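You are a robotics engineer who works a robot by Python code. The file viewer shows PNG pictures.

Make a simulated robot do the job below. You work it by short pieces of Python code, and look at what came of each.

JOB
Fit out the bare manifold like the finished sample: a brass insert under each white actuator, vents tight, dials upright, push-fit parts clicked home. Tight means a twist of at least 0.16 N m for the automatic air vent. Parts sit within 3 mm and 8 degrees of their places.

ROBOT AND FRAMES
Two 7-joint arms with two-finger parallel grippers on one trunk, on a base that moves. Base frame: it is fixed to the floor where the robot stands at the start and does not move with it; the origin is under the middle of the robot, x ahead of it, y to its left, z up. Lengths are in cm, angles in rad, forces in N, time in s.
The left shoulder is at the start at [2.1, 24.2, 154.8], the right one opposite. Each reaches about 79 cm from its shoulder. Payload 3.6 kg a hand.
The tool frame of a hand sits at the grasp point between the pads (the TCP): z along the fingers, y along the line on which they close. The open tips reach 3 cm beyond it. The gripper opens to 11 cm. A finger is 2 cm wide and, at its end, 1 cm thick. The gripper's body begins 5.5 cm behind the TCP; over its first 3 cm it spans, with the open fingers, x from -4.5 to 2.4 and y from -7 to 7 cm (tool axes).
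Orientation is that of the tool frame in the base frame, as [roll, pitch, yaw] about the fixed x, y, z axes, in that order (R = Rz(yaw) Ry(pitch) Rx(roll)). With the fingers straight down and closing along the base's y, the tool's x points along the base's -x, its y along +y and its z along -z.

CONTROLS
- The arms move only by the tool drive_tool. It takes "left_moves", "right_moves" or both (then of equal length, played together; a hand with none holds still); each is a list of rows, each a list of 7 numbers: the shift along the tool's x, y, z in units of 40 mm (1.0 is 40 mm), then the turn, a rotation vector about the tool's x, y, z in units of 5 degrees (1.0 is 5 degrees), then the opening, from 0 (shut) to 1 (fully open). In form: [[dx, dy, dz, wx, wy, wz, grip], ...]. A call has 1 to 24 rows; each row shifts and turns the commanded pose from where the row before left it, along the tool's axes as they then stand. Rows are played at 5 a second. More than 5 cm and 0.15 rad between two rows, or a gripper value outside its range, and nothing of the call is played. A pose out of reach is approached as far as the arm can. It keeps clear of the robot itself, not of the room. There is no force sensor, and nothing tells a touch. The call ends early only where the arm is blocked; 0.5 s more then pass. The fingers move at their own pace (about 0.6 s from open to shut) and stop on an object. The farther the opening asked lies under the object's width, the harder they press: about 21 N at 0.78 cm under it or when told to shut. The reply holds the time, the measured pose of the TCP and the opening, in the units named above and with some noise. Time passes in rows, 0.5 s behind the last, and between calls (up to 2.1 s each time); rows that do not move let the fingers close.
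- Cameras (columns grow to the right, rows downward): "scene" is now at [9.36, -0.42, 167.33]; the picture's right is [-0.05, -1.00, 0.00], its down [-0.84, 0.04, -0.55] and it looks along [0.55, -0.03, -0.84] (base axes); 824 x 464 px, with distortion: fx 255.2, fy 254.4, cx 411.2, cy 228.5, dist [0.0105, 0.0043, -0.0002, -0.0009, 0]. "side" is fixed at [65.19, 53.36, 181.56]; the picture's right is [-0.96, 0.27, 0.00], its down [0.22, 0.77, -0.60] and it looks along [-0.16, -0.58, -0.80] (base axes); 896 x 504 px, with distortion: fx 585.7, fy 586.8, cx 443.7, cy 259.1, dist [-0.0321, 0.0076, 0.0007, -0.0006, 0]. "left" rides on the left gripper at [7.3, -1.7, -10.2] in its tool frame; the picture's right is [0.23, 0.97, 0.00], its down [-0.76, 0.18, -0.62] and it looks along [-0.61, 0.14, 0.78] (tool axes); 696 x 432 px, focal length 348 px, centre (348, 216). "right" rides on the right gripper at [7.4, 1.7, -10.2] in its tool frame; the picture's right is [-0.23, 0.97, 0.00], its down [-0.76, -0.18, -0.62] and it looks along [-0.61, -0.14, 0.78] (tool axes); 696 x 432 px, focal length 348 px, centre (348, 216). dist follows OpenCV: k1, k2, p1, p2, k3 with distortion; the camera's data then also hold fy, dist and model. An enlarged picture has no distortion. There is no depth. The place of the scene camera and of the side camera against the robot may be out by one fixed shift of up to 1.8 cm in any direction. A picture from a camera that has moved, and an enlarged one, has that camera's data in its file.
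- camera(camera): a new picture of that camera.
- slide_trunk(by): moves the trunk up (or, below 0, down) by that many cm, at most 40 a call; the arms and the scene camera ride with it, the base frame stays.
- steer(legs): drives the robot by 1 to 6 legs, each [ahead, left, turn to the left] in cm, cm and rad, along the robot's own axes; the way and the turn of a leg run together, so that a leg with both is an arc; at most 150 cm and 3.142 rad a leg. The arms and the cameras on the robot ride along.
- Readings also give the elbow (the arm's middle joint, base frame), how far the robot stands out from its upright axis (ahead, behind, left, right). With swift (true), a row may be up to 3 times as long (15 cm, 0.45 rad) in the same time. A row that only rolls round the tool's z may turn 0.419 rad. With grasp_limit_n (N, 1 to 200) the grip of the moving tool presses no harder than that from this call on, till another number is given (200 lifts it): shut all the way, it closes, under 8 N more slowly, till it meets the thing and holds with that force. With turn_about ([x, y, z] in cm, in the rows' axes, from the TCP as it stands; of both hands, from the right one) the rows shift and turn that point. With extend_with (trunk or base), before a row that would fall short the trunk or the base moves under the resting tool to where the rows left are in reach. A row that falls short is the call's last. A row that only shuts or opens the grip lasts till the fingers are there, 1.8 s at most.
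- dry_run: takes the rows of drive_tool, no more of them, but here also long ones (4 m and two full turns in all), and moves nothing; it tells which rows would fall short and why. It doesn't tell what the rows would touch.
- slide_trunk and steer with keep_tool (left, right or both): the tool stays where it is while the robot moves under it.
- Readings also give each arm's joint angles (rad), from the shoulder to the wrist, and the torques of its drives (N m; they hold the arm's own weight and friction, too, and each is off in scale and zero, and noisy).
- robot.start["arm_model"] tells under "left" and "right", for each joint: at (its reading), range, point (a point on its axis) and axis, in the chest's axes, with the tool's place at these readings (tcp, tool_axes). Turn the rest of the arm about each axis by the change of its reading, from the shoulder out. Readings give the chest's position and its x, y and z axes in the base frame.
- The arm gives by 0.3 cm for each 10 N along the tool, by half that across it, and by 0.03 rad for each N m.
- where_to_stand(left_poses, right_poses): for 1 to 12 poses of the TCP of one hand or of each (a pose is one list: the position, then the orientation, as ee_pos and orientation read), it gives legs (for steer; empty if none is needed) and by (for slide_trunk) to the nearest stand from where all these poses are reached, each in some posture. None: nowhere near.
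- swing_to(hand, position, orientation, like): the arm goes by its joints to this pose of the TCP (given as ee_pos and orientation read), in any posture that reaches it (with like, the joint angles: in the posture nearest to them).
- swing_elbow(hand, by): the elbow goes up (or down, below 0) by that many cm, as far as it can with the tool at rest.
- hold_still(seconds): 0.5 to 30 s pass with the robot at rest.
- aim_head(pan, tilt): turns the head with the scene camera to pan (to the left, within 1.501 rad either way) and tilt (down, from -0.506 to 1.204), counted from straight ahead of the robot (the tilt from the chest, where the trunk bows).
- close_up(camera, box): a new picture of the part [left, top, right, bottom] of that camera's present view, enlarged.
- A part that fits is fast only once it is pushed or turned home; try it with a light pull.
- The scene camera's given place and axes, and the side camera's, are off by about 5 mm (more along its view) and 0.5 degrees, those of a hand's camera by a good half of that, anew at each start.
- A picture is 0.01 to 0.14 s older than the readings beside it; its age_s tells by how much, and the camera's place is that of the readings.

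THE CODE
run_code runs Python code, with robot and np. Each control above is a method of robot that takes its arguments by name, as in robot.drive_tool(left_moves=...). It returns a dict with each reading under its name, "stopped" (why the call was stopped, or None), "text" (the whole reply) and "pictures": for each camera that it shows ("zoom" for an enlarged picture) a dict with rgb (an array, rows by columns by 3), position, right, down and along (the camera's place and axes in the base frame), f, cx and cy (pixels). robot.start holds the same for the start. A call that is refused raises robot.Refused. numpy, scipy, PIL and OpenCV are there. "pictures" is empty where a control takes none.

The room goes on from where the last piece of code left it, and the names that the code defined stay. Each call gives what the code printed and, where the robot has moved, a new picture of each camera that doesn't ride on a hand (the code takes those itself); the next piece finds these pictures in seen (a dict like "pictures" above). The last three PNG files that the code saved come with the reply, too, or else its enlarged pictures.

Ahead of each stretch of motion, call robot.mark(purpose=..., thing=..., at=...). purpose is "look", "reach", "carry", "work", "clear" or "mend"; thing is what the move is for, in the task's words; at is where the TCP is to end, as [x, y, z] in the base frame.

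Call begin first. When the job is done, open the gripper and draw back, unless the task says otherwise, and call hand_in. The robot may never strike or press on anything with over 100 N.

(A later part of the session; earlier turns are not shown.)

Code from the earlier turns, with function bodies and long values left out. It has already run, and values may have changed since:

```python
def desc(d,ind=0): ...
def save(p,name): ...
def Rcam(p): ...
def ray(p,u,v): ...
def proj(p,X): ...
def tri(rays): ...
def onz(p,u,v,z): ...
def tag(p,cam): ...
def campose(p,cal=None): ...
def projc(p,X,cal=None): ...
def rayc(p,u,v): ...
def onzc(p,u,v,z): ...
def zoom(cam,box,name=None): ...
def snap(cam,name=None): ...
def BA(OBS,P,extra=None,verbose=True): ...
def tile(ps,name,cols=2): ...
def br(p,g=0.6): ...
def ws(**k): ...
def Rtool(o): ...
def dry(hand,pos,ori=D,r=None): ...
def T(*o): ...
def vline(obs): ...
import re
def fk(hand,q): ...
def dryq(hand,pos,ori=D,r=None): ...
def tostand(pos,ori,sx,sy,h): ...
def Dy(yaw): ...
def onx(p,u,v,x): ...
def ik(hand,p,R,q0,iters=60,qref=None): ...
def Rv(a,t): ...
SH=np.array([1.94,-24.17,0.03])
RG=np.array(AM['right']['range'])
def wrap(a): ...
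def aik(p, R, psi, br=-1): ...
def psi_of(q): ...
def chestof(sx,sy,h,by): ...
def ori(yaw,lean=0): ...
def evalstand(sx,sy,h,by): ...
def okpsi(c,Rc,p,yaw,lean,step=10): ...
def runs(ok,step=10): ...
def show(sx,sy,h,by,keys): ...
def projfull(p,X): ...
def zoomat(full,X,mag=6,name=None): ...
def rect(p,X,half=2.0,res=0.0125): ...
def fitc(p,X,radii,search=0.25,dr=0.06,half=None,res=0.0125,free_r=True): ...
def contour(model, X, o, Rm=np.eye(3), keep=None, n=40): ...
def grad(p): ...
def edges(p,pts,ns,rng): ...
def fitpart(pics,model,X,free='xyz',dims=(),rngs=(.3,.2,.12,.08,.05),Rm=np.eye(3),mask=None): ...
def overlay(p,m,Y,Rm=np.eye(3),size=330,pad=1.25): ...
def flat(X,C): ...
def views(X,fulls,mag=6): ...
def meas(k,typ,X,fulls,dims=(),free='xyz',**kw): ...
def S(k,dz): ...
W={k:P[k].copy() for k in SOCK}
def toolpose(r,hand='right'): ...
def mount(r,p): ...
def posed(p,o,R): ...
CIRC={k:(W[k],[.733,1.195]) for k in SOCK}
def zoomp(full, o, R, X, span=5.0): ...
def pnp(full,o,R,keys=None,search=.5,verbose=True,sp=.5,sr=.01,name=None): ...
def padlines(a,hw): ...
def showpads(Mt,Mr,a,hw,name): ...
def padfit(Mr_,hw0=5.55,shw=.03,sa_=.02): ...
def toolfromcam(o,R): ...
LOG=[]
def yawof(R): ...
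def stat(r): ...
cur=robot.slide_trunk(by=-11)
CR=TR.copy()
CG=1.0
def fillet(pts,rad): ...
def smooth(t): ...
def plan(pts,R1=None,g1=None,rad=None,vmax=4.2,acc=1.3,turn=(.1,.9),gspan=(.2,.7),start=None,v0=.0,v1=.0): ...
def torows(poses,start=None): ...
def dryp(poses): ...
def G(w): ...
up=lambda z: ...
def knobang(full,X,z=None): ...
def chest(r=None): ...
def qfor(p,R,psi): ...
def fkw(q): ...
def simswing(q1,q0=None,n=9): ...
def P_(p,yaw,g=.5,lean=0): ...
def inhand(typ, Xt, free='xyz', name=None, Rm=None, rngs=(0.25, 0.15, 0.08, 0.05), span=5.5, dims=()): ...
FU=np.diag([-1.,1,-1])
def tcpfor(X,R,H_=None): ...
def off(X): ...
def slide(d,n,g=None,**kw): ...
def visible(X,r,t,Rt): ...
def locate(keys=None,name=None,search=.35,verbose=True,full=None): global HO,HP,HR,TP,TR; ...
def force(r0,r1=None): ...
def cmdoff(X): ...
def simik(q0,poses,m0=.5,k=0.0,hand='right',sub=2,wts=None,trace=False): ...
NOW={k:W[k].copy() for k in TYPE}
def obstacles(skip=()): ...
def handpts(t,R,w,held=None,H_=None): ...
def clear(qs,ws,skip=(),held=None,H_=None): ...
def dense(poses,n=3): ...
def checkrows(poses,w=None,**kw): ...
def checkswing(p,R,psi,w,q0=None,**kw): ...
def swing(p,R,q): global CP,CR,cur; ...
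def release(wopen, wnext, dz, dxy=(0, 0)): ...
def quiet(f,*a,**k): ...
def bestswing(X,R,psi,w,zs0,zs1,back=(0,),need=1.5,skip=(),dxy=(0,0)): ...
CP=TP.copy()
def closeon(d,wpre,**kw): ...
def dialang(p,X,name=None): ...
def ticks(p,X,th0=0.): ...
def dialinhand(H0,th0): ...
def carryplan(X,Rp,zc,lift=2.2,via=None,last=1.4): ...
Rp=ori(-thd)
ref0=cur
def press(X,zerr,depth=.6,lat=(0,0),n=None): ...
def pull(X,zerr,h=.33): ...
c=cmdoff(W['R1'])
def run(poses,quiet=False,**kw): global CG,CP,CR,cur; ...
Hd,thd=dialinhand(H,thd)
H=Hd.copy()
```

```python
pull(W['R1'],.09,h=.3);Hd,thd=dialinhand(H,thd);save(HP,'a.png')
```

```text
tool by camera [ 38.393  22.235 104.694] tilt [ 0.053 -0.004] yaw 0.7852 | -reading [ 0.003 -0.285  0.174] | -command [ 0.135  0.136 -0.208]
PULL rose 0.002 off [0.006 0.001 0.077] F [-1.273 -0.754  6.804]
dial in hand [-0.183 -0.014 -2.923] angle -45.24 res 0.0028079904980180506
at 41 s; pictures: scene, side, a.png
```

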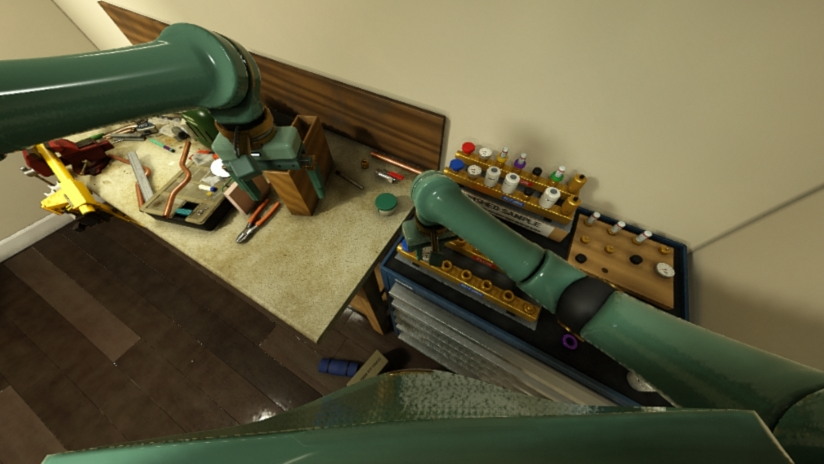

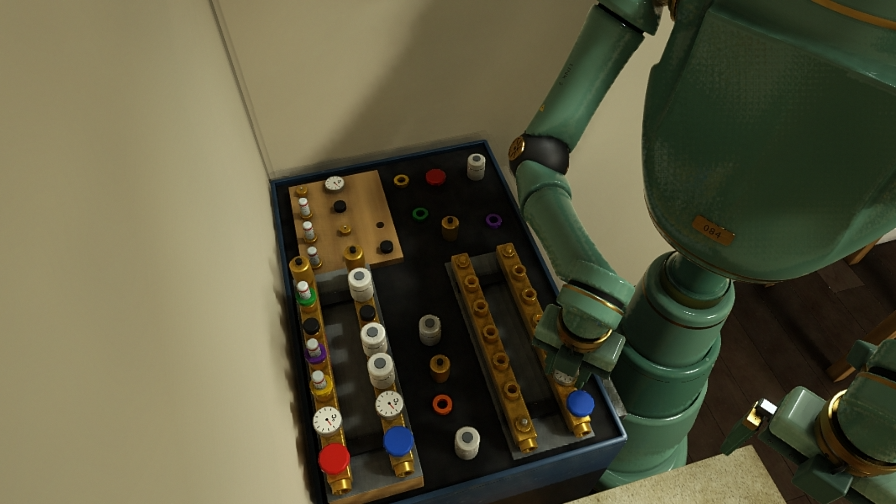

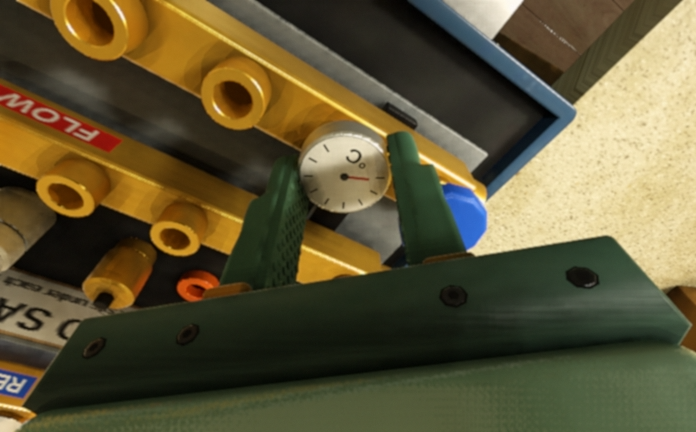

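```python
NOW['dial1']=W['R1'].copy();CIRC.pop('R1');CIRC['dR1']=(W['R1']+up(1.28),[.17])
CIRC['h_dial1']=(np.r_[W['dial1'][:2],97.70],[.768])
for psi in (10,25):
    b=bestswing(W['dial2']+[0,1.0,0],ori(0),psi,4.8,(4,5.5,7,8.5),(105,106.5,108,109.5),(0,2,4,6,8),need=1.5)
```

```text
best (114.6, 4, array([ 56.879, -28.412, 105.   ]), 1.57)
best (116.1, 4, array([ 56.879, -28.412, 106.5  ]), 1.6)
at 41 s; pictures: none, as the robot has not moved
```

```python
robot.mark(purpose='clear',thing='dial',at=list(TP+up(4.8)))
ps=release(4.5,4.8,4.8);checkrows(ps,skip=['dial1']);run(ps);HELD=None
pre=np.array([57,-28.2,106.2]);q1,c=checkswing(pre,ori(0),18,4.8)
assert c>1.2
robot.mark(purpose='reach',thing='dial',at=list(W['dial2']+up(3.15)))
swing(pre,ori(0),q1);locate(full='a.png');
tgt=W['dial2']+up(3.17)
ps=plan([[tgt[0],tgt[1],104.4],tgt],rad=[(5,2)],acc=1.0)
Q=checkrows(ps,skip=['dial2'])
```

```text
psi [34, 39, 47] q end [ 0.781  0.249 -1.035  1.669  1.657 -2.333  1.725] elbow [ 38.498  -6.279 122.753]
  clearance [('blue', (0.61, 0, 25)), ('R1', (1.04, 2, 15)), ('R2', (1.36, 2, 8)), ('barR', (1.38, 0, 25)), ('R0', (2.16, 0, 25))]
t 42.3 pos [38.35, 22.27, 109.38] ori [-3.141, 0.0, -2.35] w 4.78 elbow [36.58, -5.71, 120.91] psi 40 
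  q [0.705, 0.195, -0.927, 1.665, 1.644, -2.463, 1.74] tau [13.14, -2.13, 5.13, 4.85, 0.25, 0.1, -0.03] chest [2.16, 5.67, 143.81] stopped None
  swing q [ 0.11   0.477  0.686  1.562  1.312 -2.51   0.905] margin 0.35 elbow [ 29.285 -24.854 117.554] lowest 105.8 highest 109.8 max tilt 7
  clearance [('SR6', (1.28, 25, 22)), ('sbase', (2.3, 26, 1)), ('SR5', (2.55, 22, 22)), ('wallR', (2.9, 40, 21)), ('actA', (3.75, 22, 25))]
t 45.1 pos [57.01, -27.99, 105.92] ori [3.136, 0.0, -3.136] w 4.78 elbow [29.04, -25.25, 117.49] psi 20 
  q [0.096, 0.494, 0.675, 1.562, 1.337, -2.499, 0.911] tau [7.41, 11.85, 2.82, 5.68, 0.12, 0.12, -0.01] chest [2.18, 5.63, 143.81] stopped None
pnp ['dial2', 'h_dial1', 'cap1', 'i1', 'i2'] rms 0.36 d [-0.178 -0.128 -0.084] [-0.03   0.037  0.005] sd [0.033 0.034 0.027] [0.071 0.093 0.058]
tool by camera [ 56.924 -28.22  106.1  ] tilt [0.094 0.292] yaw 0.0035 | -reading [-0.086 -0.23   0.18 ] | -command [-0.076 -0.02  -0.1  ]
  psi [27, 28, 28, 29] q end [ 0.34   0.691  0.362  0.948  1.077 -1.897  0.538] elbow [ 36.271 -26.051 122.788]
  clearance [('tray', (0.16, 20, 7)), ('cap2', (1.37, 16, 38)), ('wallR', (1.68, 17, 18)), ('mat', (1.81, 20, 8)), ('m3', (4.65, 17, 27))]
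at 45 s; pictures: scene, side, a.png
```

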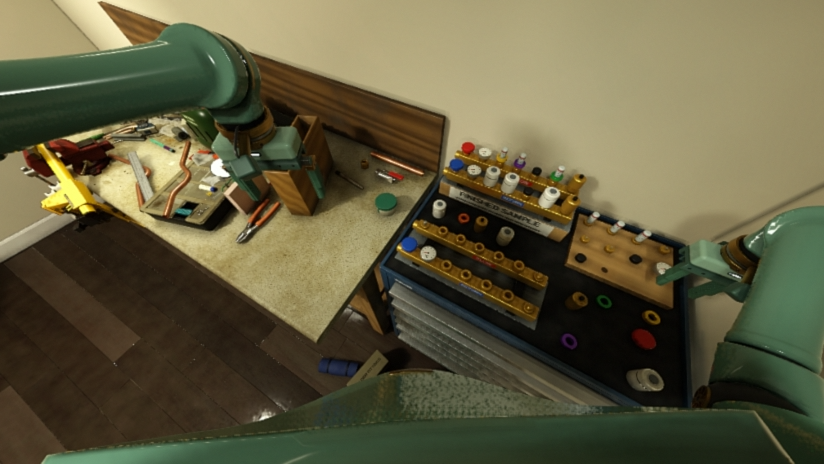

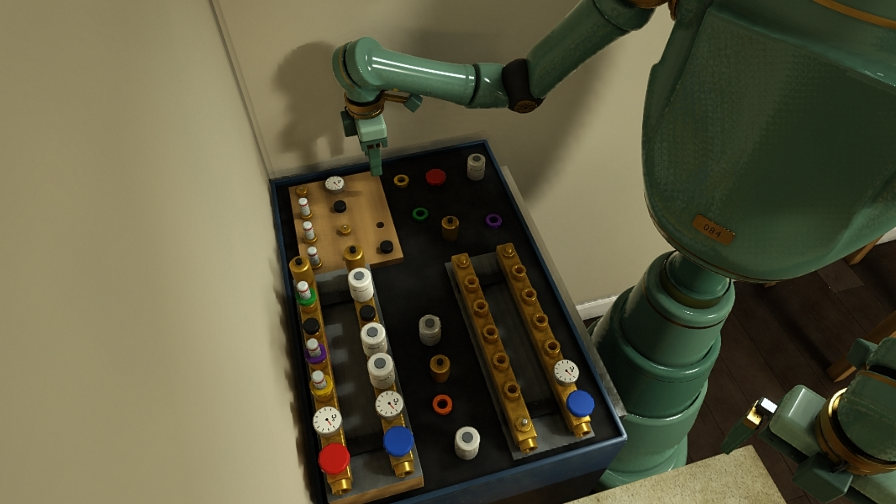

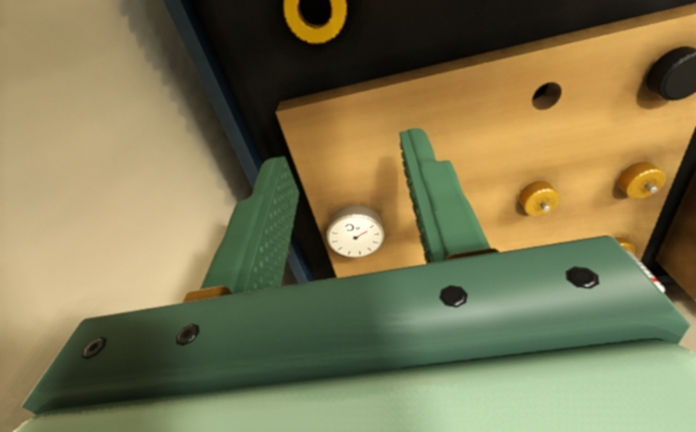

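```python
BIAS=np.array([.03,.07,-.05])
def descend(tgt,zmid,R=None,rad=(5,2),skip=(),need=.05,acc=1.0,g=None):
    c=tgt-BIAS;ps=plan([[c[0],c[1],zmid],c],R,g,rad=[rad],acc=acc,turn=(0,.6));checkrows(ps,skip=skip)
    run(ps);locate(full='a.png');print('to target',TP-tgt)
descend(tgt,104.4,skip=['dial2'])
```

```text
psi [27, 28, 28, 29] q end [ 0.338  0.692  0.364  0.95   1.079 -1.9    0.538] elbow [ 36.238 -26.101 122.786]
  clearance [('tray', (0.21, 20, 7)), ('cap2', (1.44, 16, 38)), ('wallR', (1.61, 17, 18)), ('mat', (1.86, 20, 8)), ('m3', (4.71, 20, 27))]
t 46.9 pos [64.98, -29.38, 100.58] ori [3.138, -0.002, -3.136] w 4.78 elbow [36.63, -25.25, 122.43] psi 25 
  q [0.368, 0.663, 0.422, 0.927, 1.016, -1.911, 0.497] tau [9.37, 11.87, 2.62, 5.88, 0.1, 0.09, -0.06] chest [2.17, 5.63, 143.81] stopped None
pnp ['dial2', 'cap2', 'i2'] rms 0.56 d [-0.166 -0.06  -0.146] [ 0.01   0.046 -0.028] sd [0.028 0.027 0.028] [0.092 0.105 0.082]
tool by camera [ 64.938 -29.519 100.759] tilt [-0.013  0.122] yaw 0.0040 | -reading [-0.042 -0.139  0.179] | -command [ 0.089 -0.037 -0.201]
to target [ 0.059 -0.107 -0.151]
at 47 s; pictures: scene, side, a.png
```

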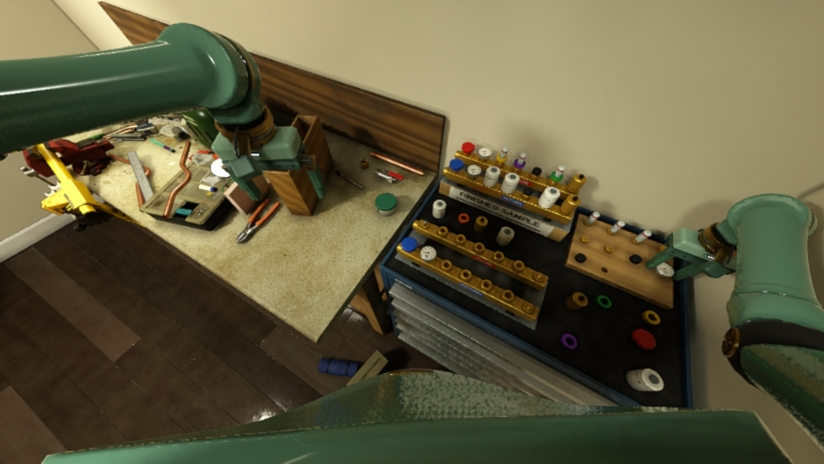

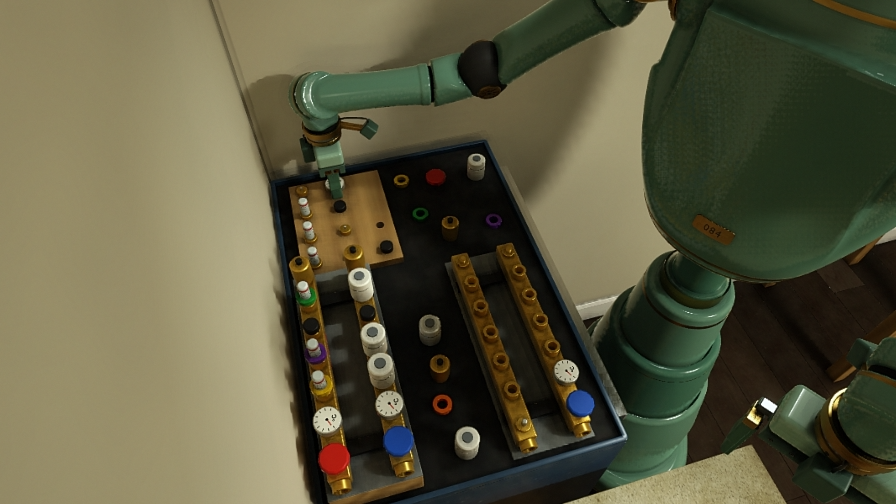

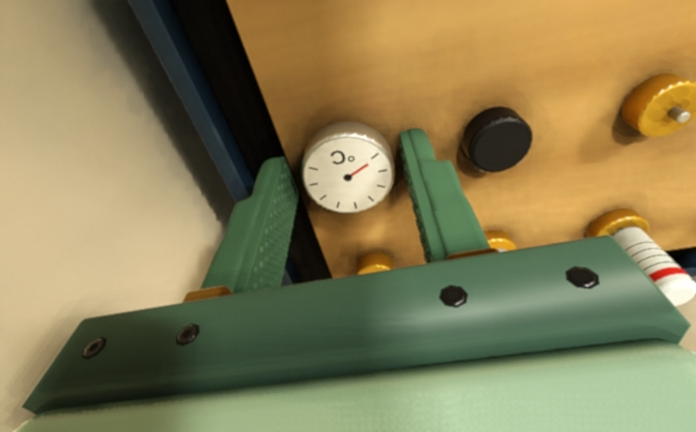

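```python
ref=cur
closeon([-.04,.08,.1],4.3);CIRC.pop('dial2');locate();print(TP-tgt,'F',force(ref))
H,thd=dialinhand(FU@TR.T@(W['dial2']-TP),0.);HELD='dial'
Rp=ori(-thd);ps=carryplan(W['F1']+up(1.95),Rp,108.2,lift=2.5,via=[[53,-10,108.2]])
Q=checkrows(ps,w=3.7,skip=['dial2'],held=(.7,-1.6),H_=H);t=dryp(ps)
```

```text
t 48.0 pos [64.96, -29.22, 100.75] ori [-3.139, 0.003, 3.136] w 3.67 elbow [36.41, -24.93, 122.01] psi 25 
  q [0.356, 0.66, 0.428, 0.951, 1.016, -1.922, 0.517] tau [8.81, 12.21, 2.77, 5.64, 0.03, -0.16, 0.03] chest [2.18, 5.65, 143.81] stopped None
pnp ['cap2', 'i2'] rms 0.48 d [-0.206  0.004 -0.051] [ 0.015  0.041 -0.007] sd [0.042 0.037 0.053] [0.098 0.104 0.098]
tool by camera [ 64.843 -29.48  100.938] tilt [ 0.261 -0.172] yaw -0.0045 | -reading [-0.117 -0.26   0.188] | -command [ 0.034 -0.078 -0.122]
[-0.036 -0.068  0.028] F [-1.379 -0.341  0.634]
dial in hand [-0.025  0.001 -3.153] angle 0.32 res 0.0033727280340024434
  psi [24, 20, 22, 42, 48, 48, 46, 44, 39, 38] q end [ 0.745  0.184 -0.81   1.363  1.419 -2.219  2.097] elbow [ 37.431  -5.119 122.276]
  clearance [('tray', (-1.23, 0, 51)), ('F1', (0.34, 56, 51)), ('mat', (0.42, 0, 51)), ('wallR', (0.53, 23, 59)), ('F2', (1.65, 49, 57))]
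dry 19 every row is in reach
at 48 s; pictures: scene, side, 613_zoom.png, 614_zoom.png, 615_zoom.png
```

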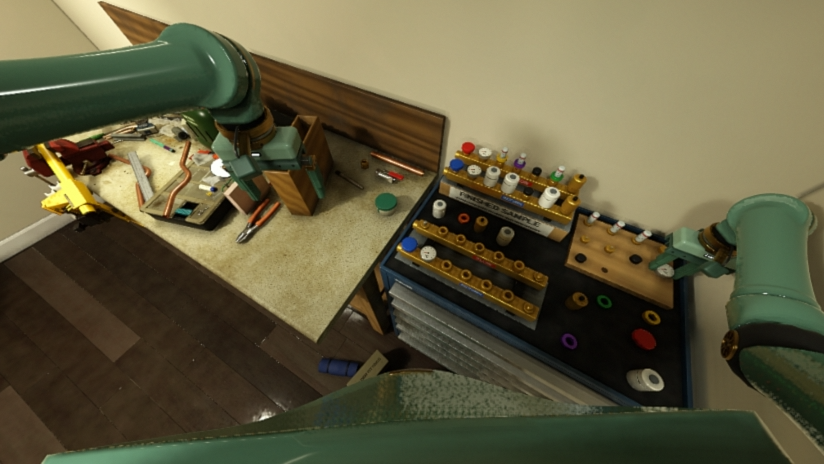

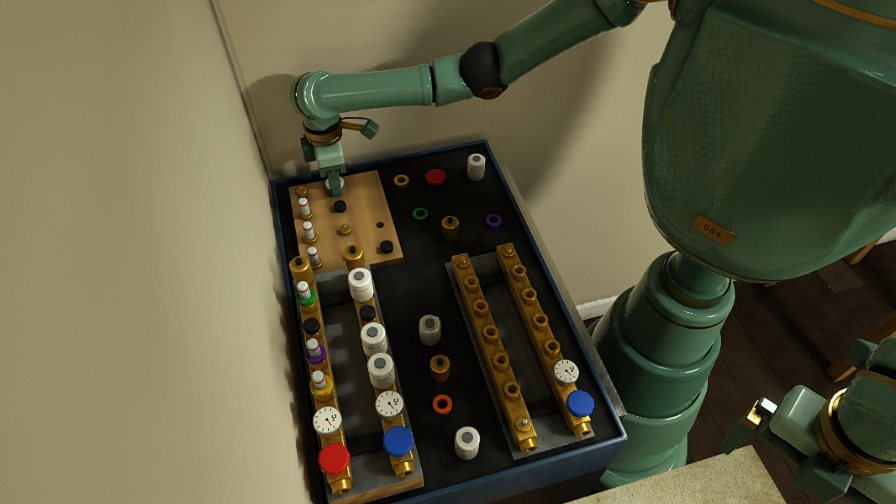

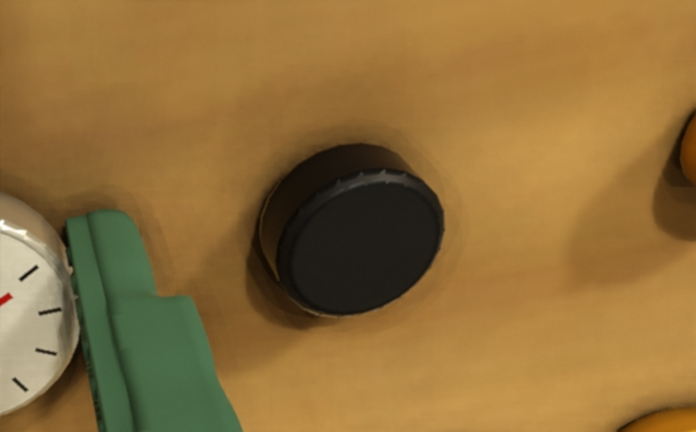

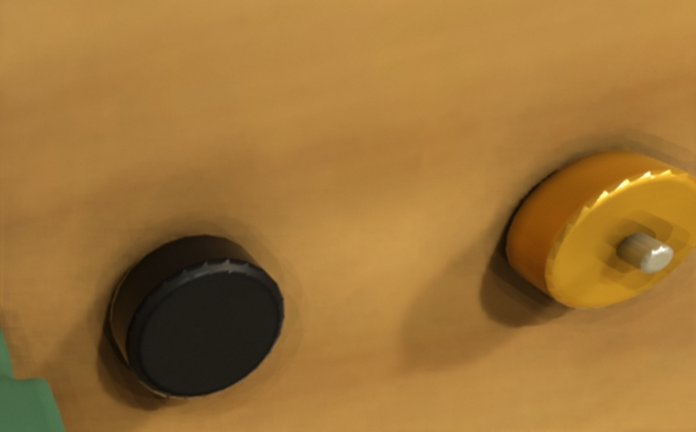

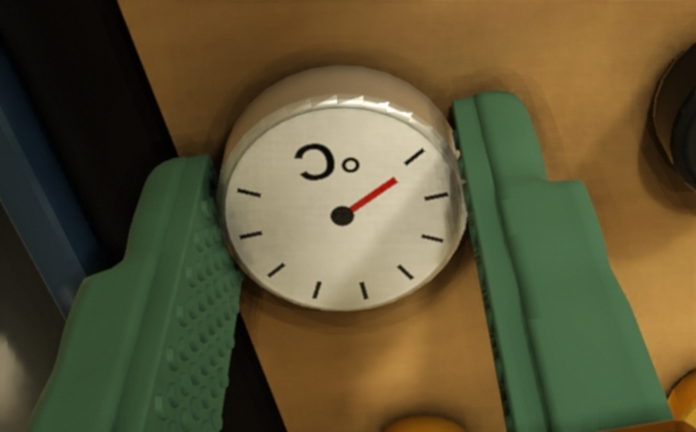

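```python
def checkrows(poses,w=None,m0=.5,k=.5,**kw):
    Q=simik(cur['right_joint angles'],poses,m0,k);print('  psi',[int(np.degrees(psi_of(q))) for q in Q[::2]],'q end',Q[-1],'elbow',fkw(Q[-1])[2],'min elbow y %.1f'%min(fkw(q)[2][1] for q in Q),'min margin %.2f'%min(np.minimum(q-RG[:,0],RG[:,1]-q).min() for q in Q))
    Qd=np.vstack([a+(b-a)*u for a,b in zip(np.vstack([cur['right_joint angles'],Q[:-1]]),Q) for u in(1/3,2/3,1)])
    ws=[w or g*11 for p,R,g in poses for _ in range(3)];clear(Qd,ws,**kw);return Q
hov=tcpfor(W['F1']+up(1.95),Rp)-BIAS
ps=plan([[CP[0],CP[1],105.6],[57,-14,105.8],[52.5,2,107.4],[hov[0],hov[1],108.2],hov],Rp,0.,rad=[(2.4,4),7,7,(5,1.2)])
for m0,k in((.45,.5),(.55,.6)): Q=checkrows(ps,w=3.7,skip=['dial2'],held=(.7,-1.6),H_=H,m0=m0,k=k)
t=dryp(ps)
```

```text
psi [24, 20, 15, 14, 26, 35, 36, 33, 30] q end [ 0.685  0.124 -0.69   1.368  1.352 -2.306  2.076] elbow [ 35.663  -4.33  121.036] min elbow y -25.4 min margin 0.26
  clearance [('tray', (-1.22, 0, 51)), ('F1', (0.39, 53, 51)), ('mat', (0.43, 0, 51)), ('F2', (1.51, 43, 54)), ('wallR', (1.59, 0, 18))]
  psi [24, 20, 17, 28, 39, 43, 43, 40, 37] q end [ 0.734  0.177 -0.791  1.368  1.412 -2.236  2.097] elbow [ 37.177  -5.075 122.055] min elbow y -25.4 min margin 0.40
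  clearance [('tray', (-1.22, 0, 51)), ('F1', (0.39, 53, 51)), ('mat', (0.43, 0, 51)), ('F2', (1.51, 43, 54)), ('wallR', (1.59, 0, 18))]
dry 18 every row is in reach
at 48 s; pictures: scene, side
```

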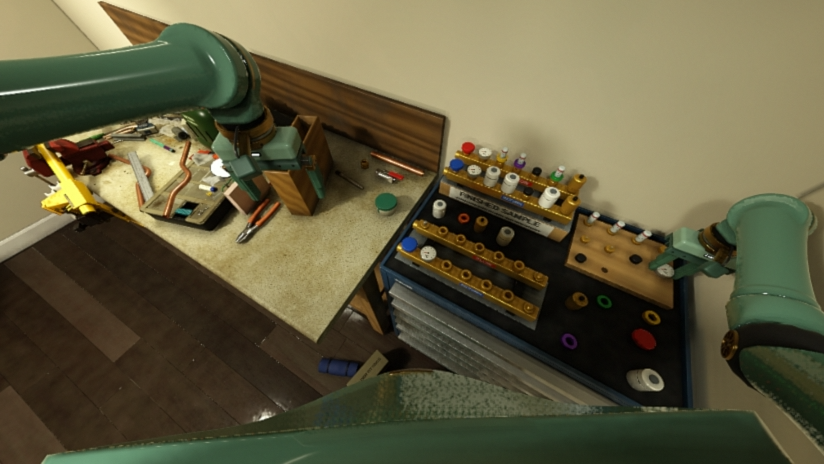

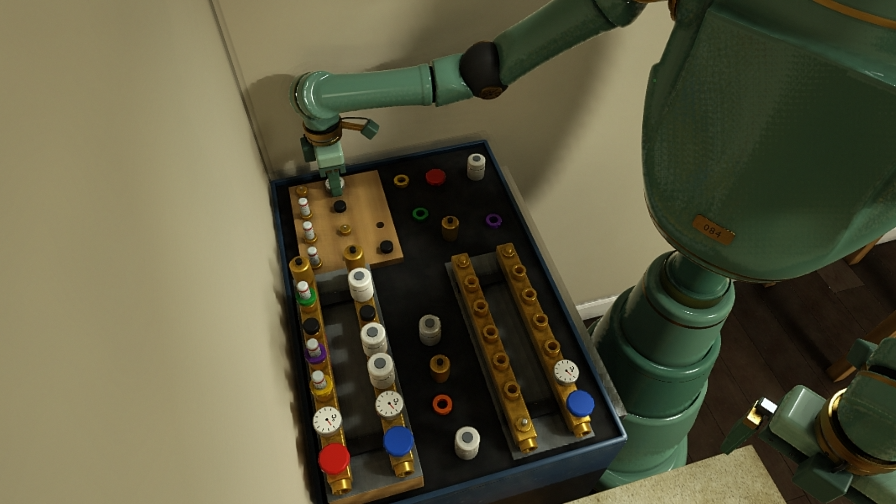

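```python
robot.mark(purpose='carry',thing='dial',at=list(tcpfor(W['F1'],Rp)))
run(ps);locate(full='a.png');H,thd=dialinhand(H,thd);print('off',off(W['F1']),'cmd',cmdoff(W['F1']))
```

```text
t 52.0 pos [46.88, 22.22, 106.75] ori [3.14, -0.001, 3.135] w 3.67 elbow [27.81, 1.4, 118.85] psi -5 
  q [0.527, -0.209, -0.197, 1.375, 0.881, -2.478, 1.784] tau [13.7, -3.76, 0.13, 6.44, 0.29, 0.14, -0.04] chest [2.18, 5.65, 143.8] stopped None
pnp ['F2', 'F3', 'F4', 'orange', 'actA', 'cap1', 'i2', 'F0'] rms 1.06 d [ 0.056  0.024 -0.207] [-0.154  0.122 -0.009] sd [0.019 0.014 0.018] [0.039 0.06  0.027]
tool by camera [ 46.818  21.906 106.931] tilt [-0.034 -0.093] yaw -0.0069 | -reading [-0.062 -0.314  0.181] | -command [ 0.152 -0.11   0.083]
dial in hand [-0.027  0.    -3.155] angle 0.34 res 0.0031060625473172125
off [ 0.118 -0.186  2.081] cmd [-0.032 -0.071  1.998]
at 52 s; pictures: scene, side, a.png
```

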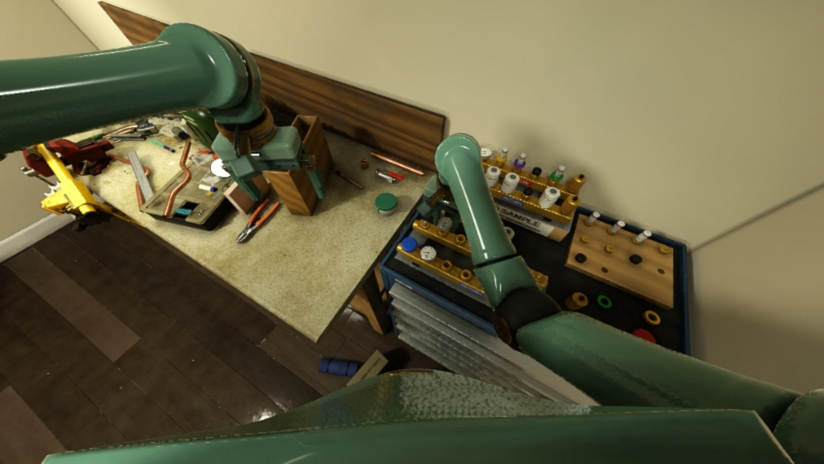

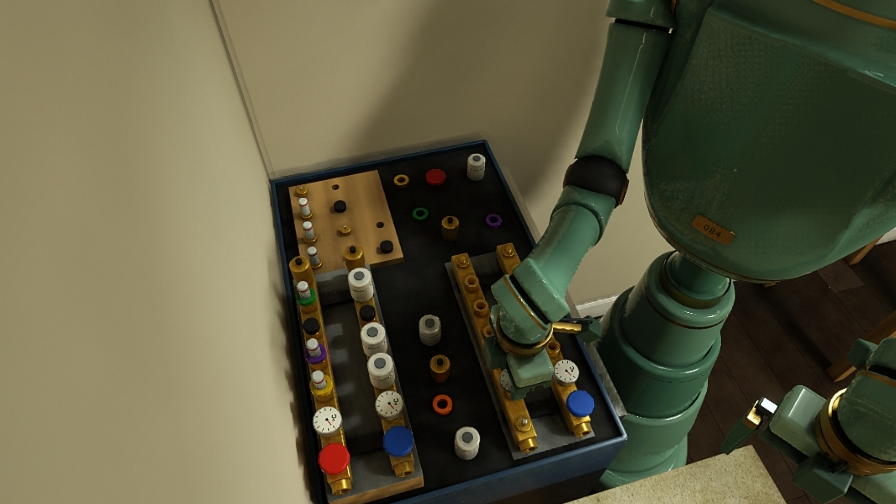

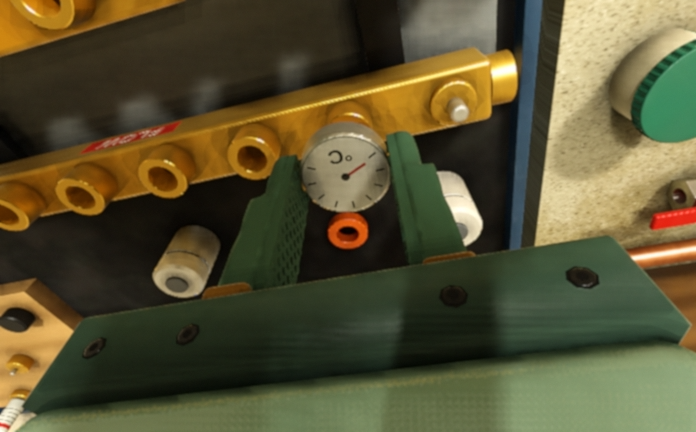

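```python
def align(X,z,gain=.8,n=3):
    global ref0
    e=off(X);run(slide([-e[0]*gain,-e[1]*gain,z-e[2]],n),quiet=True);locate(verbose=False);e2=off(X);print('ALIGN from',e,'to',e2,'cmd',cmdoff(X),'F',force(ref0));return e2
print('min-norm psi',np.degrees(psi_of(simik(LOG[-2]['q'],ps,0,0)[-1])))
ref0=cur
CIRC.pop('F1');e=align(W['F1'],1.68);save(HP,'a.png')
```

```text
min-norm psi -5.311993850000746
tool by camera [ 46.634  22.149 106.39 ] tilt [-0.093 -0.105] yaw -0.0072 | -reading [-0.076 -0.141  0.1  ] | -command [ 0.063 -0.016 -0.057]
ALIGN from [ 0.118 -0.186  2.081] to [-0.068  0.056  1.539] cmd [-0.127  0.078  1.597] F [ 0.917  0.502 -0.993]
at 53 s; pictures: scene, side, a.png
```

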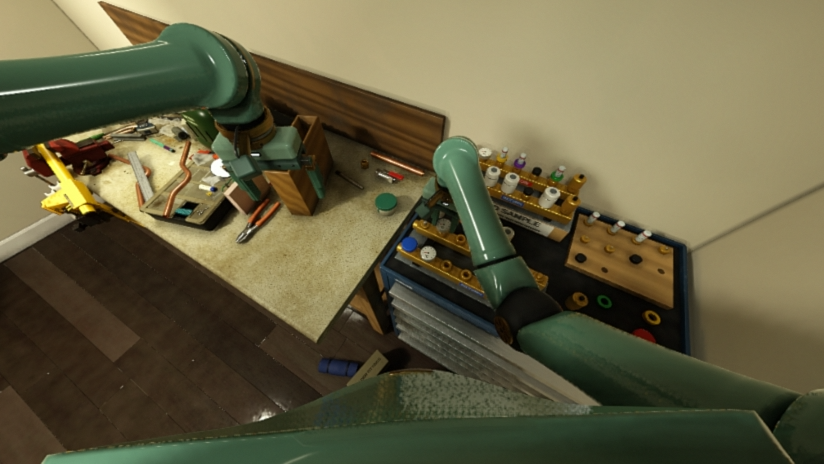

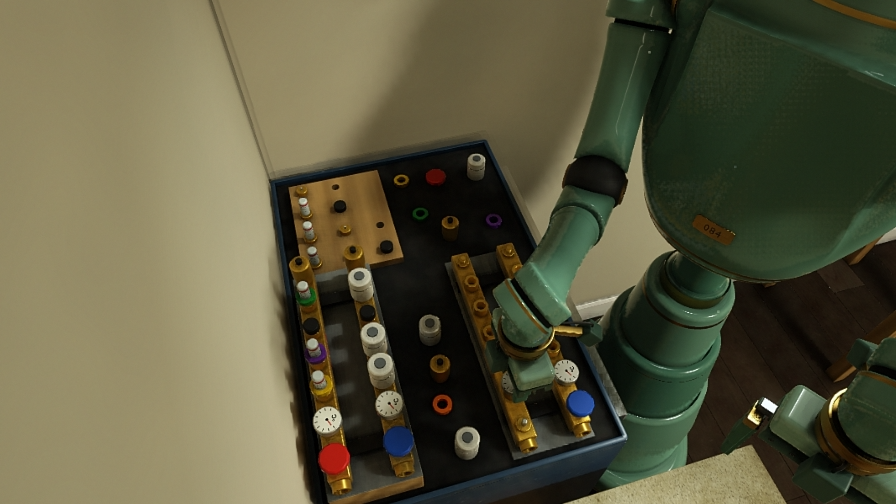

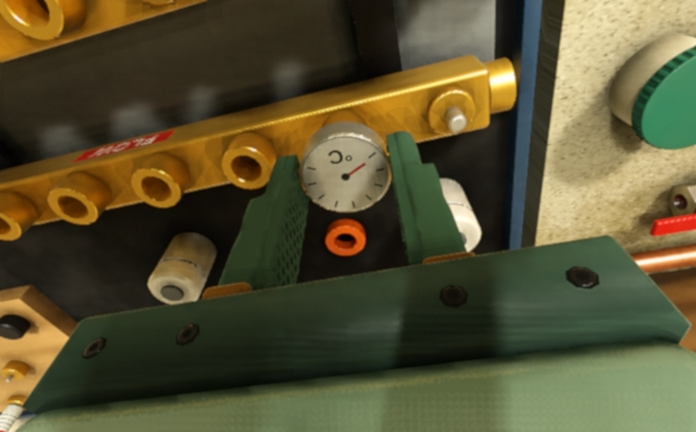

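```python
def enter(X,z,gain=.9,dz1=-.05):
    e=off(X);c=CP+[-e[0]*gain,-e[1]*gain,dz1];d=z-e[2]-dz1
    ps=[(c,CR,CG)]+[(c+up(d*u),CR,CG) for u in(.3,.7,1)]
    zerr=TP[2]-CP[2];run(ps,quiet=True);locate(verbose=False);e2=off(X);print('ENTER from',e,'to',e2,'cmd',cmdoff(X),'F',force(ref0));return e2,zerr
e,zerr=enter(W['F1'],.95)
if e[2]<1.15:
    robot.mark(purpose='work',thing='dial',at=list(tcpfor(W['F1'],Rp)))
    e=press(W['F1']+up(.07),zerr,depth=.75);H,thd=dialinhand(H,thd);print(off(W['F1']))
    if off(W['F1'])[2]<.15: pull(W['F1'],zerr,.3)
save(HP,'a.png')
```

```text
tool by camera [ 46.691  22.099 105.885] tilt [-0.071 -0.159] yaw -0.0071 | -reading [ 0.041 -0.141  0.205] | -command [ 0.058 -0.015  0.027]
ENTER from [-0.068  0.056  1.539] to [-0.011  0.003  1.034] cmd [-0.065  0.027  1.007] F [-0.102 -0.228  0.908]
tool by camera [ 46.658  22.078 104.922] tilt [0.12  0.071] yaw -0.0066 | -reading [-0.062 -0.242  0.232] | -command [ 0.025 -0.036  0.694]
PRESS off [-0.033 -0.005  0.002] F [  0.91    1.903 -15.03 ] w 3.67
dial in hand [-0.011 -0.009 -3.17 ] angle 0.25 res 0.0017059575557844815
[-0.017 -0.015  0.057]
tool by camera [ 46.663  22.081 104.913] tilt [ 0.046 -0.014] yaw -0.0063 | -reading [-0.057 -0.239  0.223] | -command [ 0.03  -0.032 -0.367]
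PULL rose -0.009 off [-0.017 -0.016  0.048] F [0.789 1.709 2.556]
at 57 s; pictures: scene, side, a.png
```

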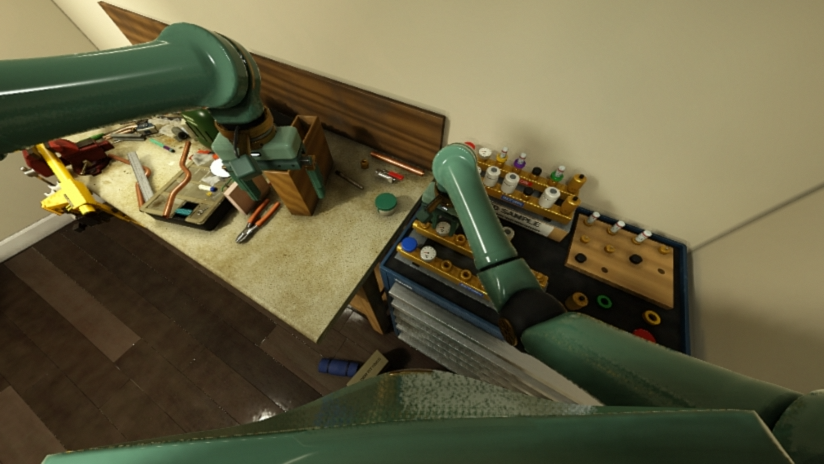

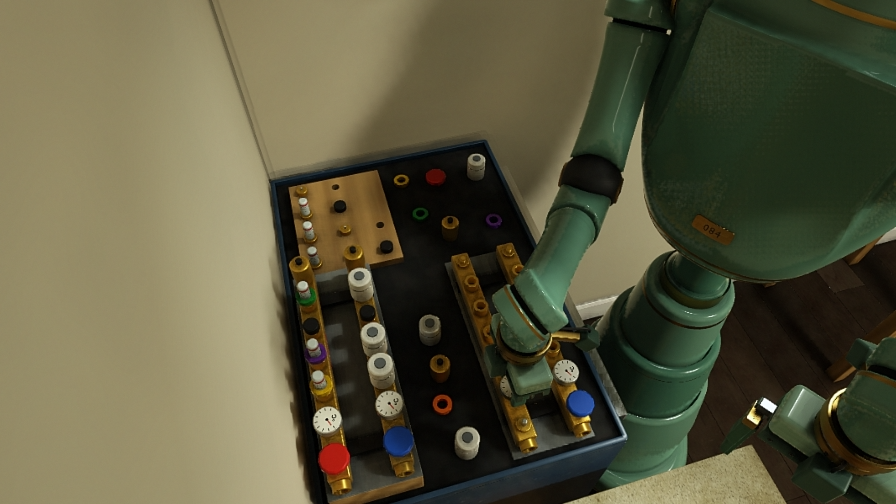

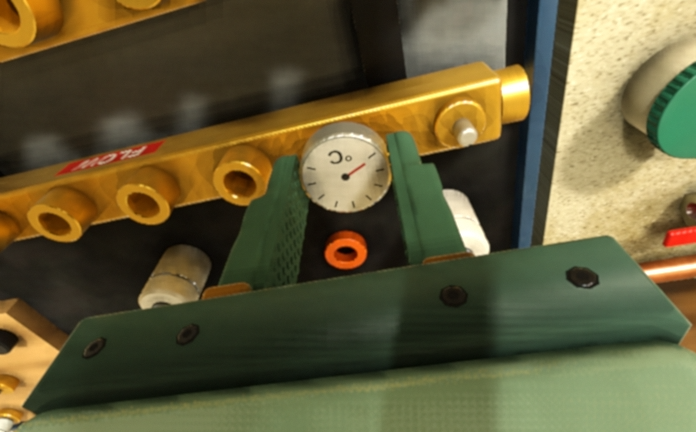

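```python
z0=TP[2];run(slide([0,0,.2],2),quiet=True);locate(verbose=False);print('rose',TP[2]-z0,force(ref0));stat(cur)
NOW['dial2']=W['F1'].copy();CIRC['dF1']=(W['F1']+up(1.28),[.17]);CIRC['h_dial2']=(np.r_[W['dial2'][:2],97.70],[.768])
c,Rc=chest();Sx=c+Rc@SH;print('shoulder',Sx)
for k,z in(('i3',100.95),('m3',101.7),('m2',101.7),('m1',101.7)):
    print(k,[(l,round(float(np.linalg.norm(np.r_[W[k][:2],z]-19*ori(0,l)[:,2]-Sx)),1)) for l in(0,.1,.15,.2,.25,.3)])
```

```text
tool by camera [ 46.676  22.136 105.302] tilt [-0.054 -0.129] yaw -0.0061 | -reading [-0.024 -0.134  0.262] | -command [ 0.043  0.022 -0.178]
rose 0.388582850907369 [0.765 0.845 1.161]
t 57.3 pos [46.7, 22.27, 105.04] ori [-3.141, -0.003, 3.135] w 3.67 elbow [27.87, 1.04, 118.54] psi -2 
  q [0.524, -0.185, -0.232, 1.332, 0.853, -2.384, 1.747] tau [15.34, -4.7, 0.56, 6.48, 0.27, 0.22, 0.06] chest [2.12, 5.66, 143.71] stopped None
shoulder [ 16.661 -13.919 143.984]
i3 [(0, 61.8), (0.1, 60.1), (0.15, 59.3), (0.2, 58.6), (0.25, 57.9), (0.3, 57.2)]
m3 [(0, 60.2), (0.1, 58.6), (0.15, 57.8), (0.2, 57.0), (0.25, 56.2), (0.3, 55.5)]
m2 [(0, 59.6), (0.1, 57.9), (0.15, 57.1), (0.2, 56.3), (0.25, 55.6), (0.3, 54.8)]
m1 [(0, 59.6), (0.1, 57.8), (0.15, 57.0), (0.2, 56.3), (0.25, 55.5), (0.3, 54.8)]
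at 57 s; pictures: scene, side, 669_zoom.png, 670_zoom.png, 671_zoom.png
```

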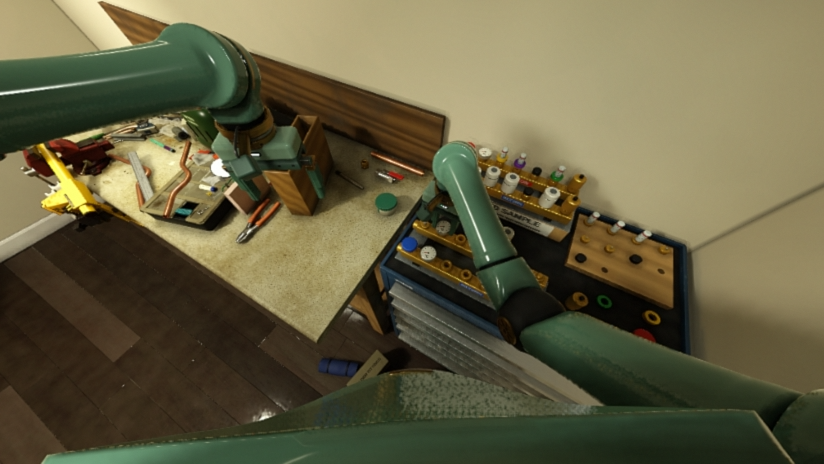

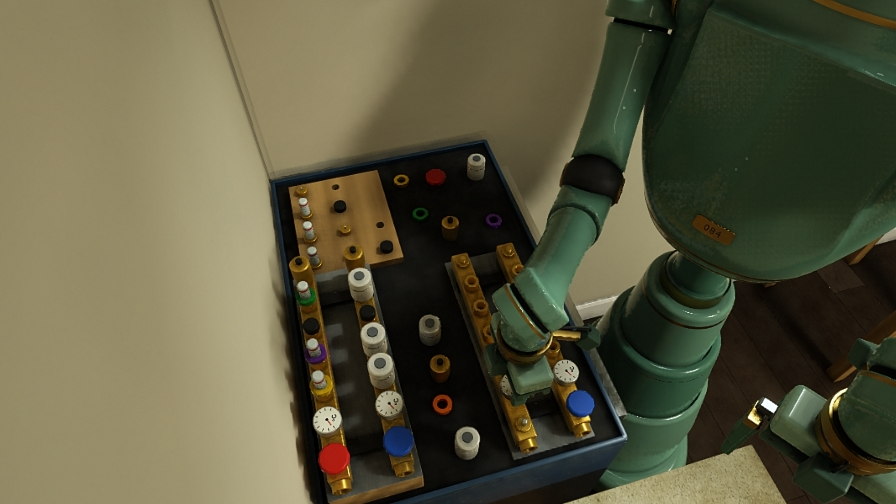

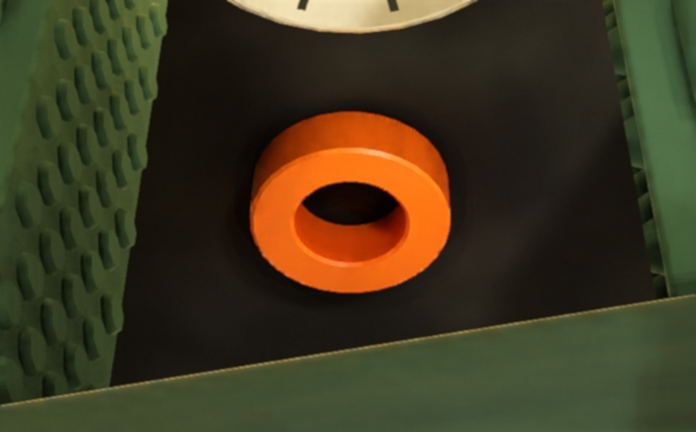

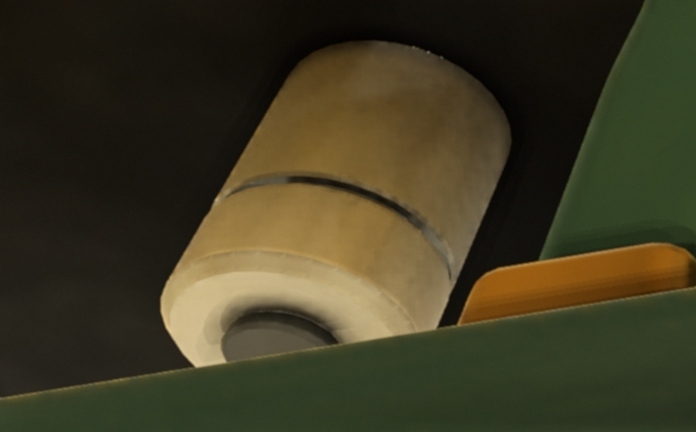

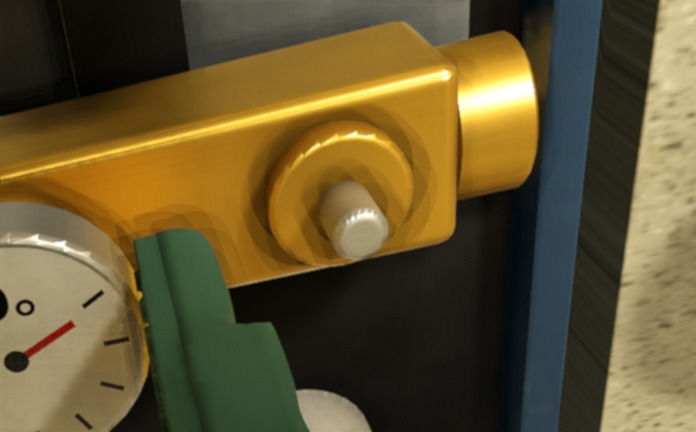

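```python
def reenter(X,ztop,zin,xy=None):
    c=cmdoff(X);top=CP+up(ztop-c[2]);
    if xy is not None: top[:2]+=np.array(xy)-c[:2]
    ps=[(CP+(top-CP)*u,CR,CG) for u in(.2,.6,.9,1)]+[(top+up((zin-ztop)*u),CR,CG) for u in(.15,.45,.75,1)]
    run(ps,quiet=True);locate(verbose=False);e=off(X);print('REENTER',e,'cmd',cmdoff(X),'F',force(ref0));return e
robot.mark(purpose='mend',thing='dial',at=list(tcpfor(W['F1'],Rp)))
e=reenter(W['F1'],2.1,1.0)
if e[2]<1.2:
    robot.mark(purpose='work',thing='dial',at=list(tcpfor(W['F1'],Rp)))
    e=press(W['F1']+up(.06),0,depth=1.05);H,thd=dialinhand(H,thd);print(off(W['F1']));stat(cur)
save(HP,'a.png')
```

```text
tool by camera [ 46.689  22.105 105.789] tilt [-0.046 -0.152] yaw -0.0074 | -reading [-0.101 -0.235  0.199] | -command [ 0.056 -0.009 -0.076]
REENTER [ 0.005 -0.001  0.924] cmd [-0.049  0.017  1.   ] F [ 1.17   0.427 -1.567]
tool by camera [ 46.691  22.095 104.594] tilt [ 0.256 -0.043] yaw -0.0076 | -reading [ 0.011 -0.315  0.134] | -command [ 0.059 -0.019  0.719]
PRESS off [ 0.024 -0.004 -0.331] F [  1.638   4.558 -21.641] w 3.68
dial in hand [-0.028 -0.013 -2.85 ] angle 0.29 res 0.0027522823378383875
[ 0.005 -0.008  0.049]
t 61.1 pos [46.68, 22.41, 104.46] ori [3.141, 0.008, 3.136] w 3.68 elbow [28.33, 0.4, 118.35] psi -0 
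  q [0.525, -0.162, -0.264, 1.307, 0.845, -2.325, 1.733] tau [6.33, -2.78, -0.14, 0.58, 0.69, 0.9, -0.04] chest [1.99, 5.48, 143.73] stopped None
at 61 s; pictures: scene, side, a.png
```

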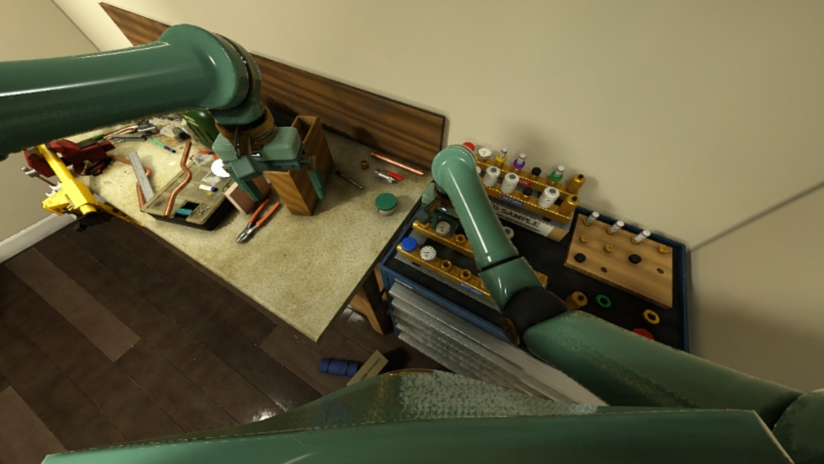

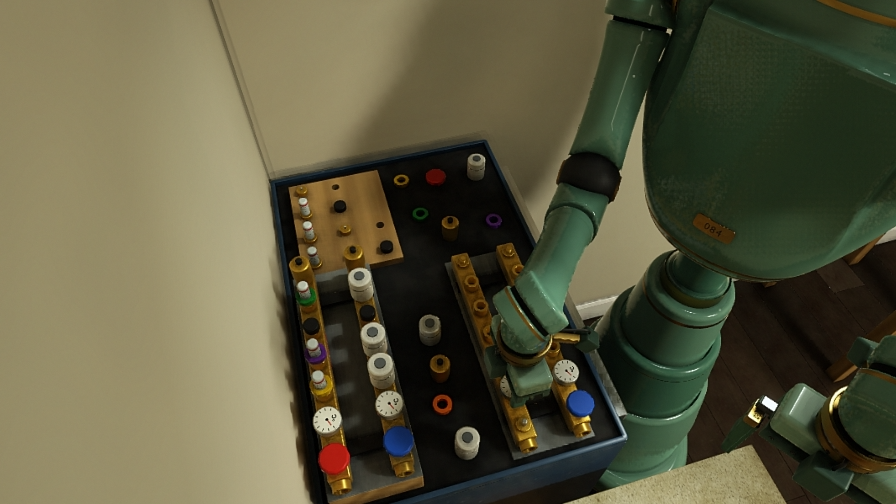

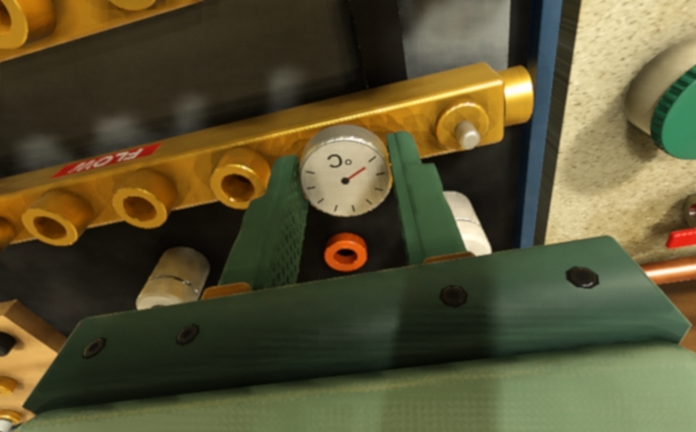

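```python
pull(W['F1'],0,.55);Hd,thd=dialinhand(H,thd);stat(cur);save(HP,'a.png')
```

```text
tool by camera [ 46.641  22.074 105.052] tilt [ 0.113 -0.001] yaw -0.0052 | -reading [ 0.051 -0.136  0.202] | -command [ 0.009 -0.04  -0.093]
PULL rose 0.457 off [-0.051 -0.027  0.506] F [-1.06  -0.277 -0.091]
dial in hand [-0.045 -0.008 -2.813] angle 0.25 res 0.0024409095554806157
t 62.0 pos [46.59, 22.21, 104.85] ori [3.14, 0.001, 3.137] w 3.67 elbow [27.83, 0.69, 118.33] psi -2 
  q [0.518, -0.175, -0.246, 1.332, 0.853, -2.363, 1.744] tau [13.92, -4.27, 0.18, 5.83, 0.45, 0.07, -0.01] chest [2.13, 5.68, 143.93] stopped None
at 62 s; pictures: scene, side, a.png
```

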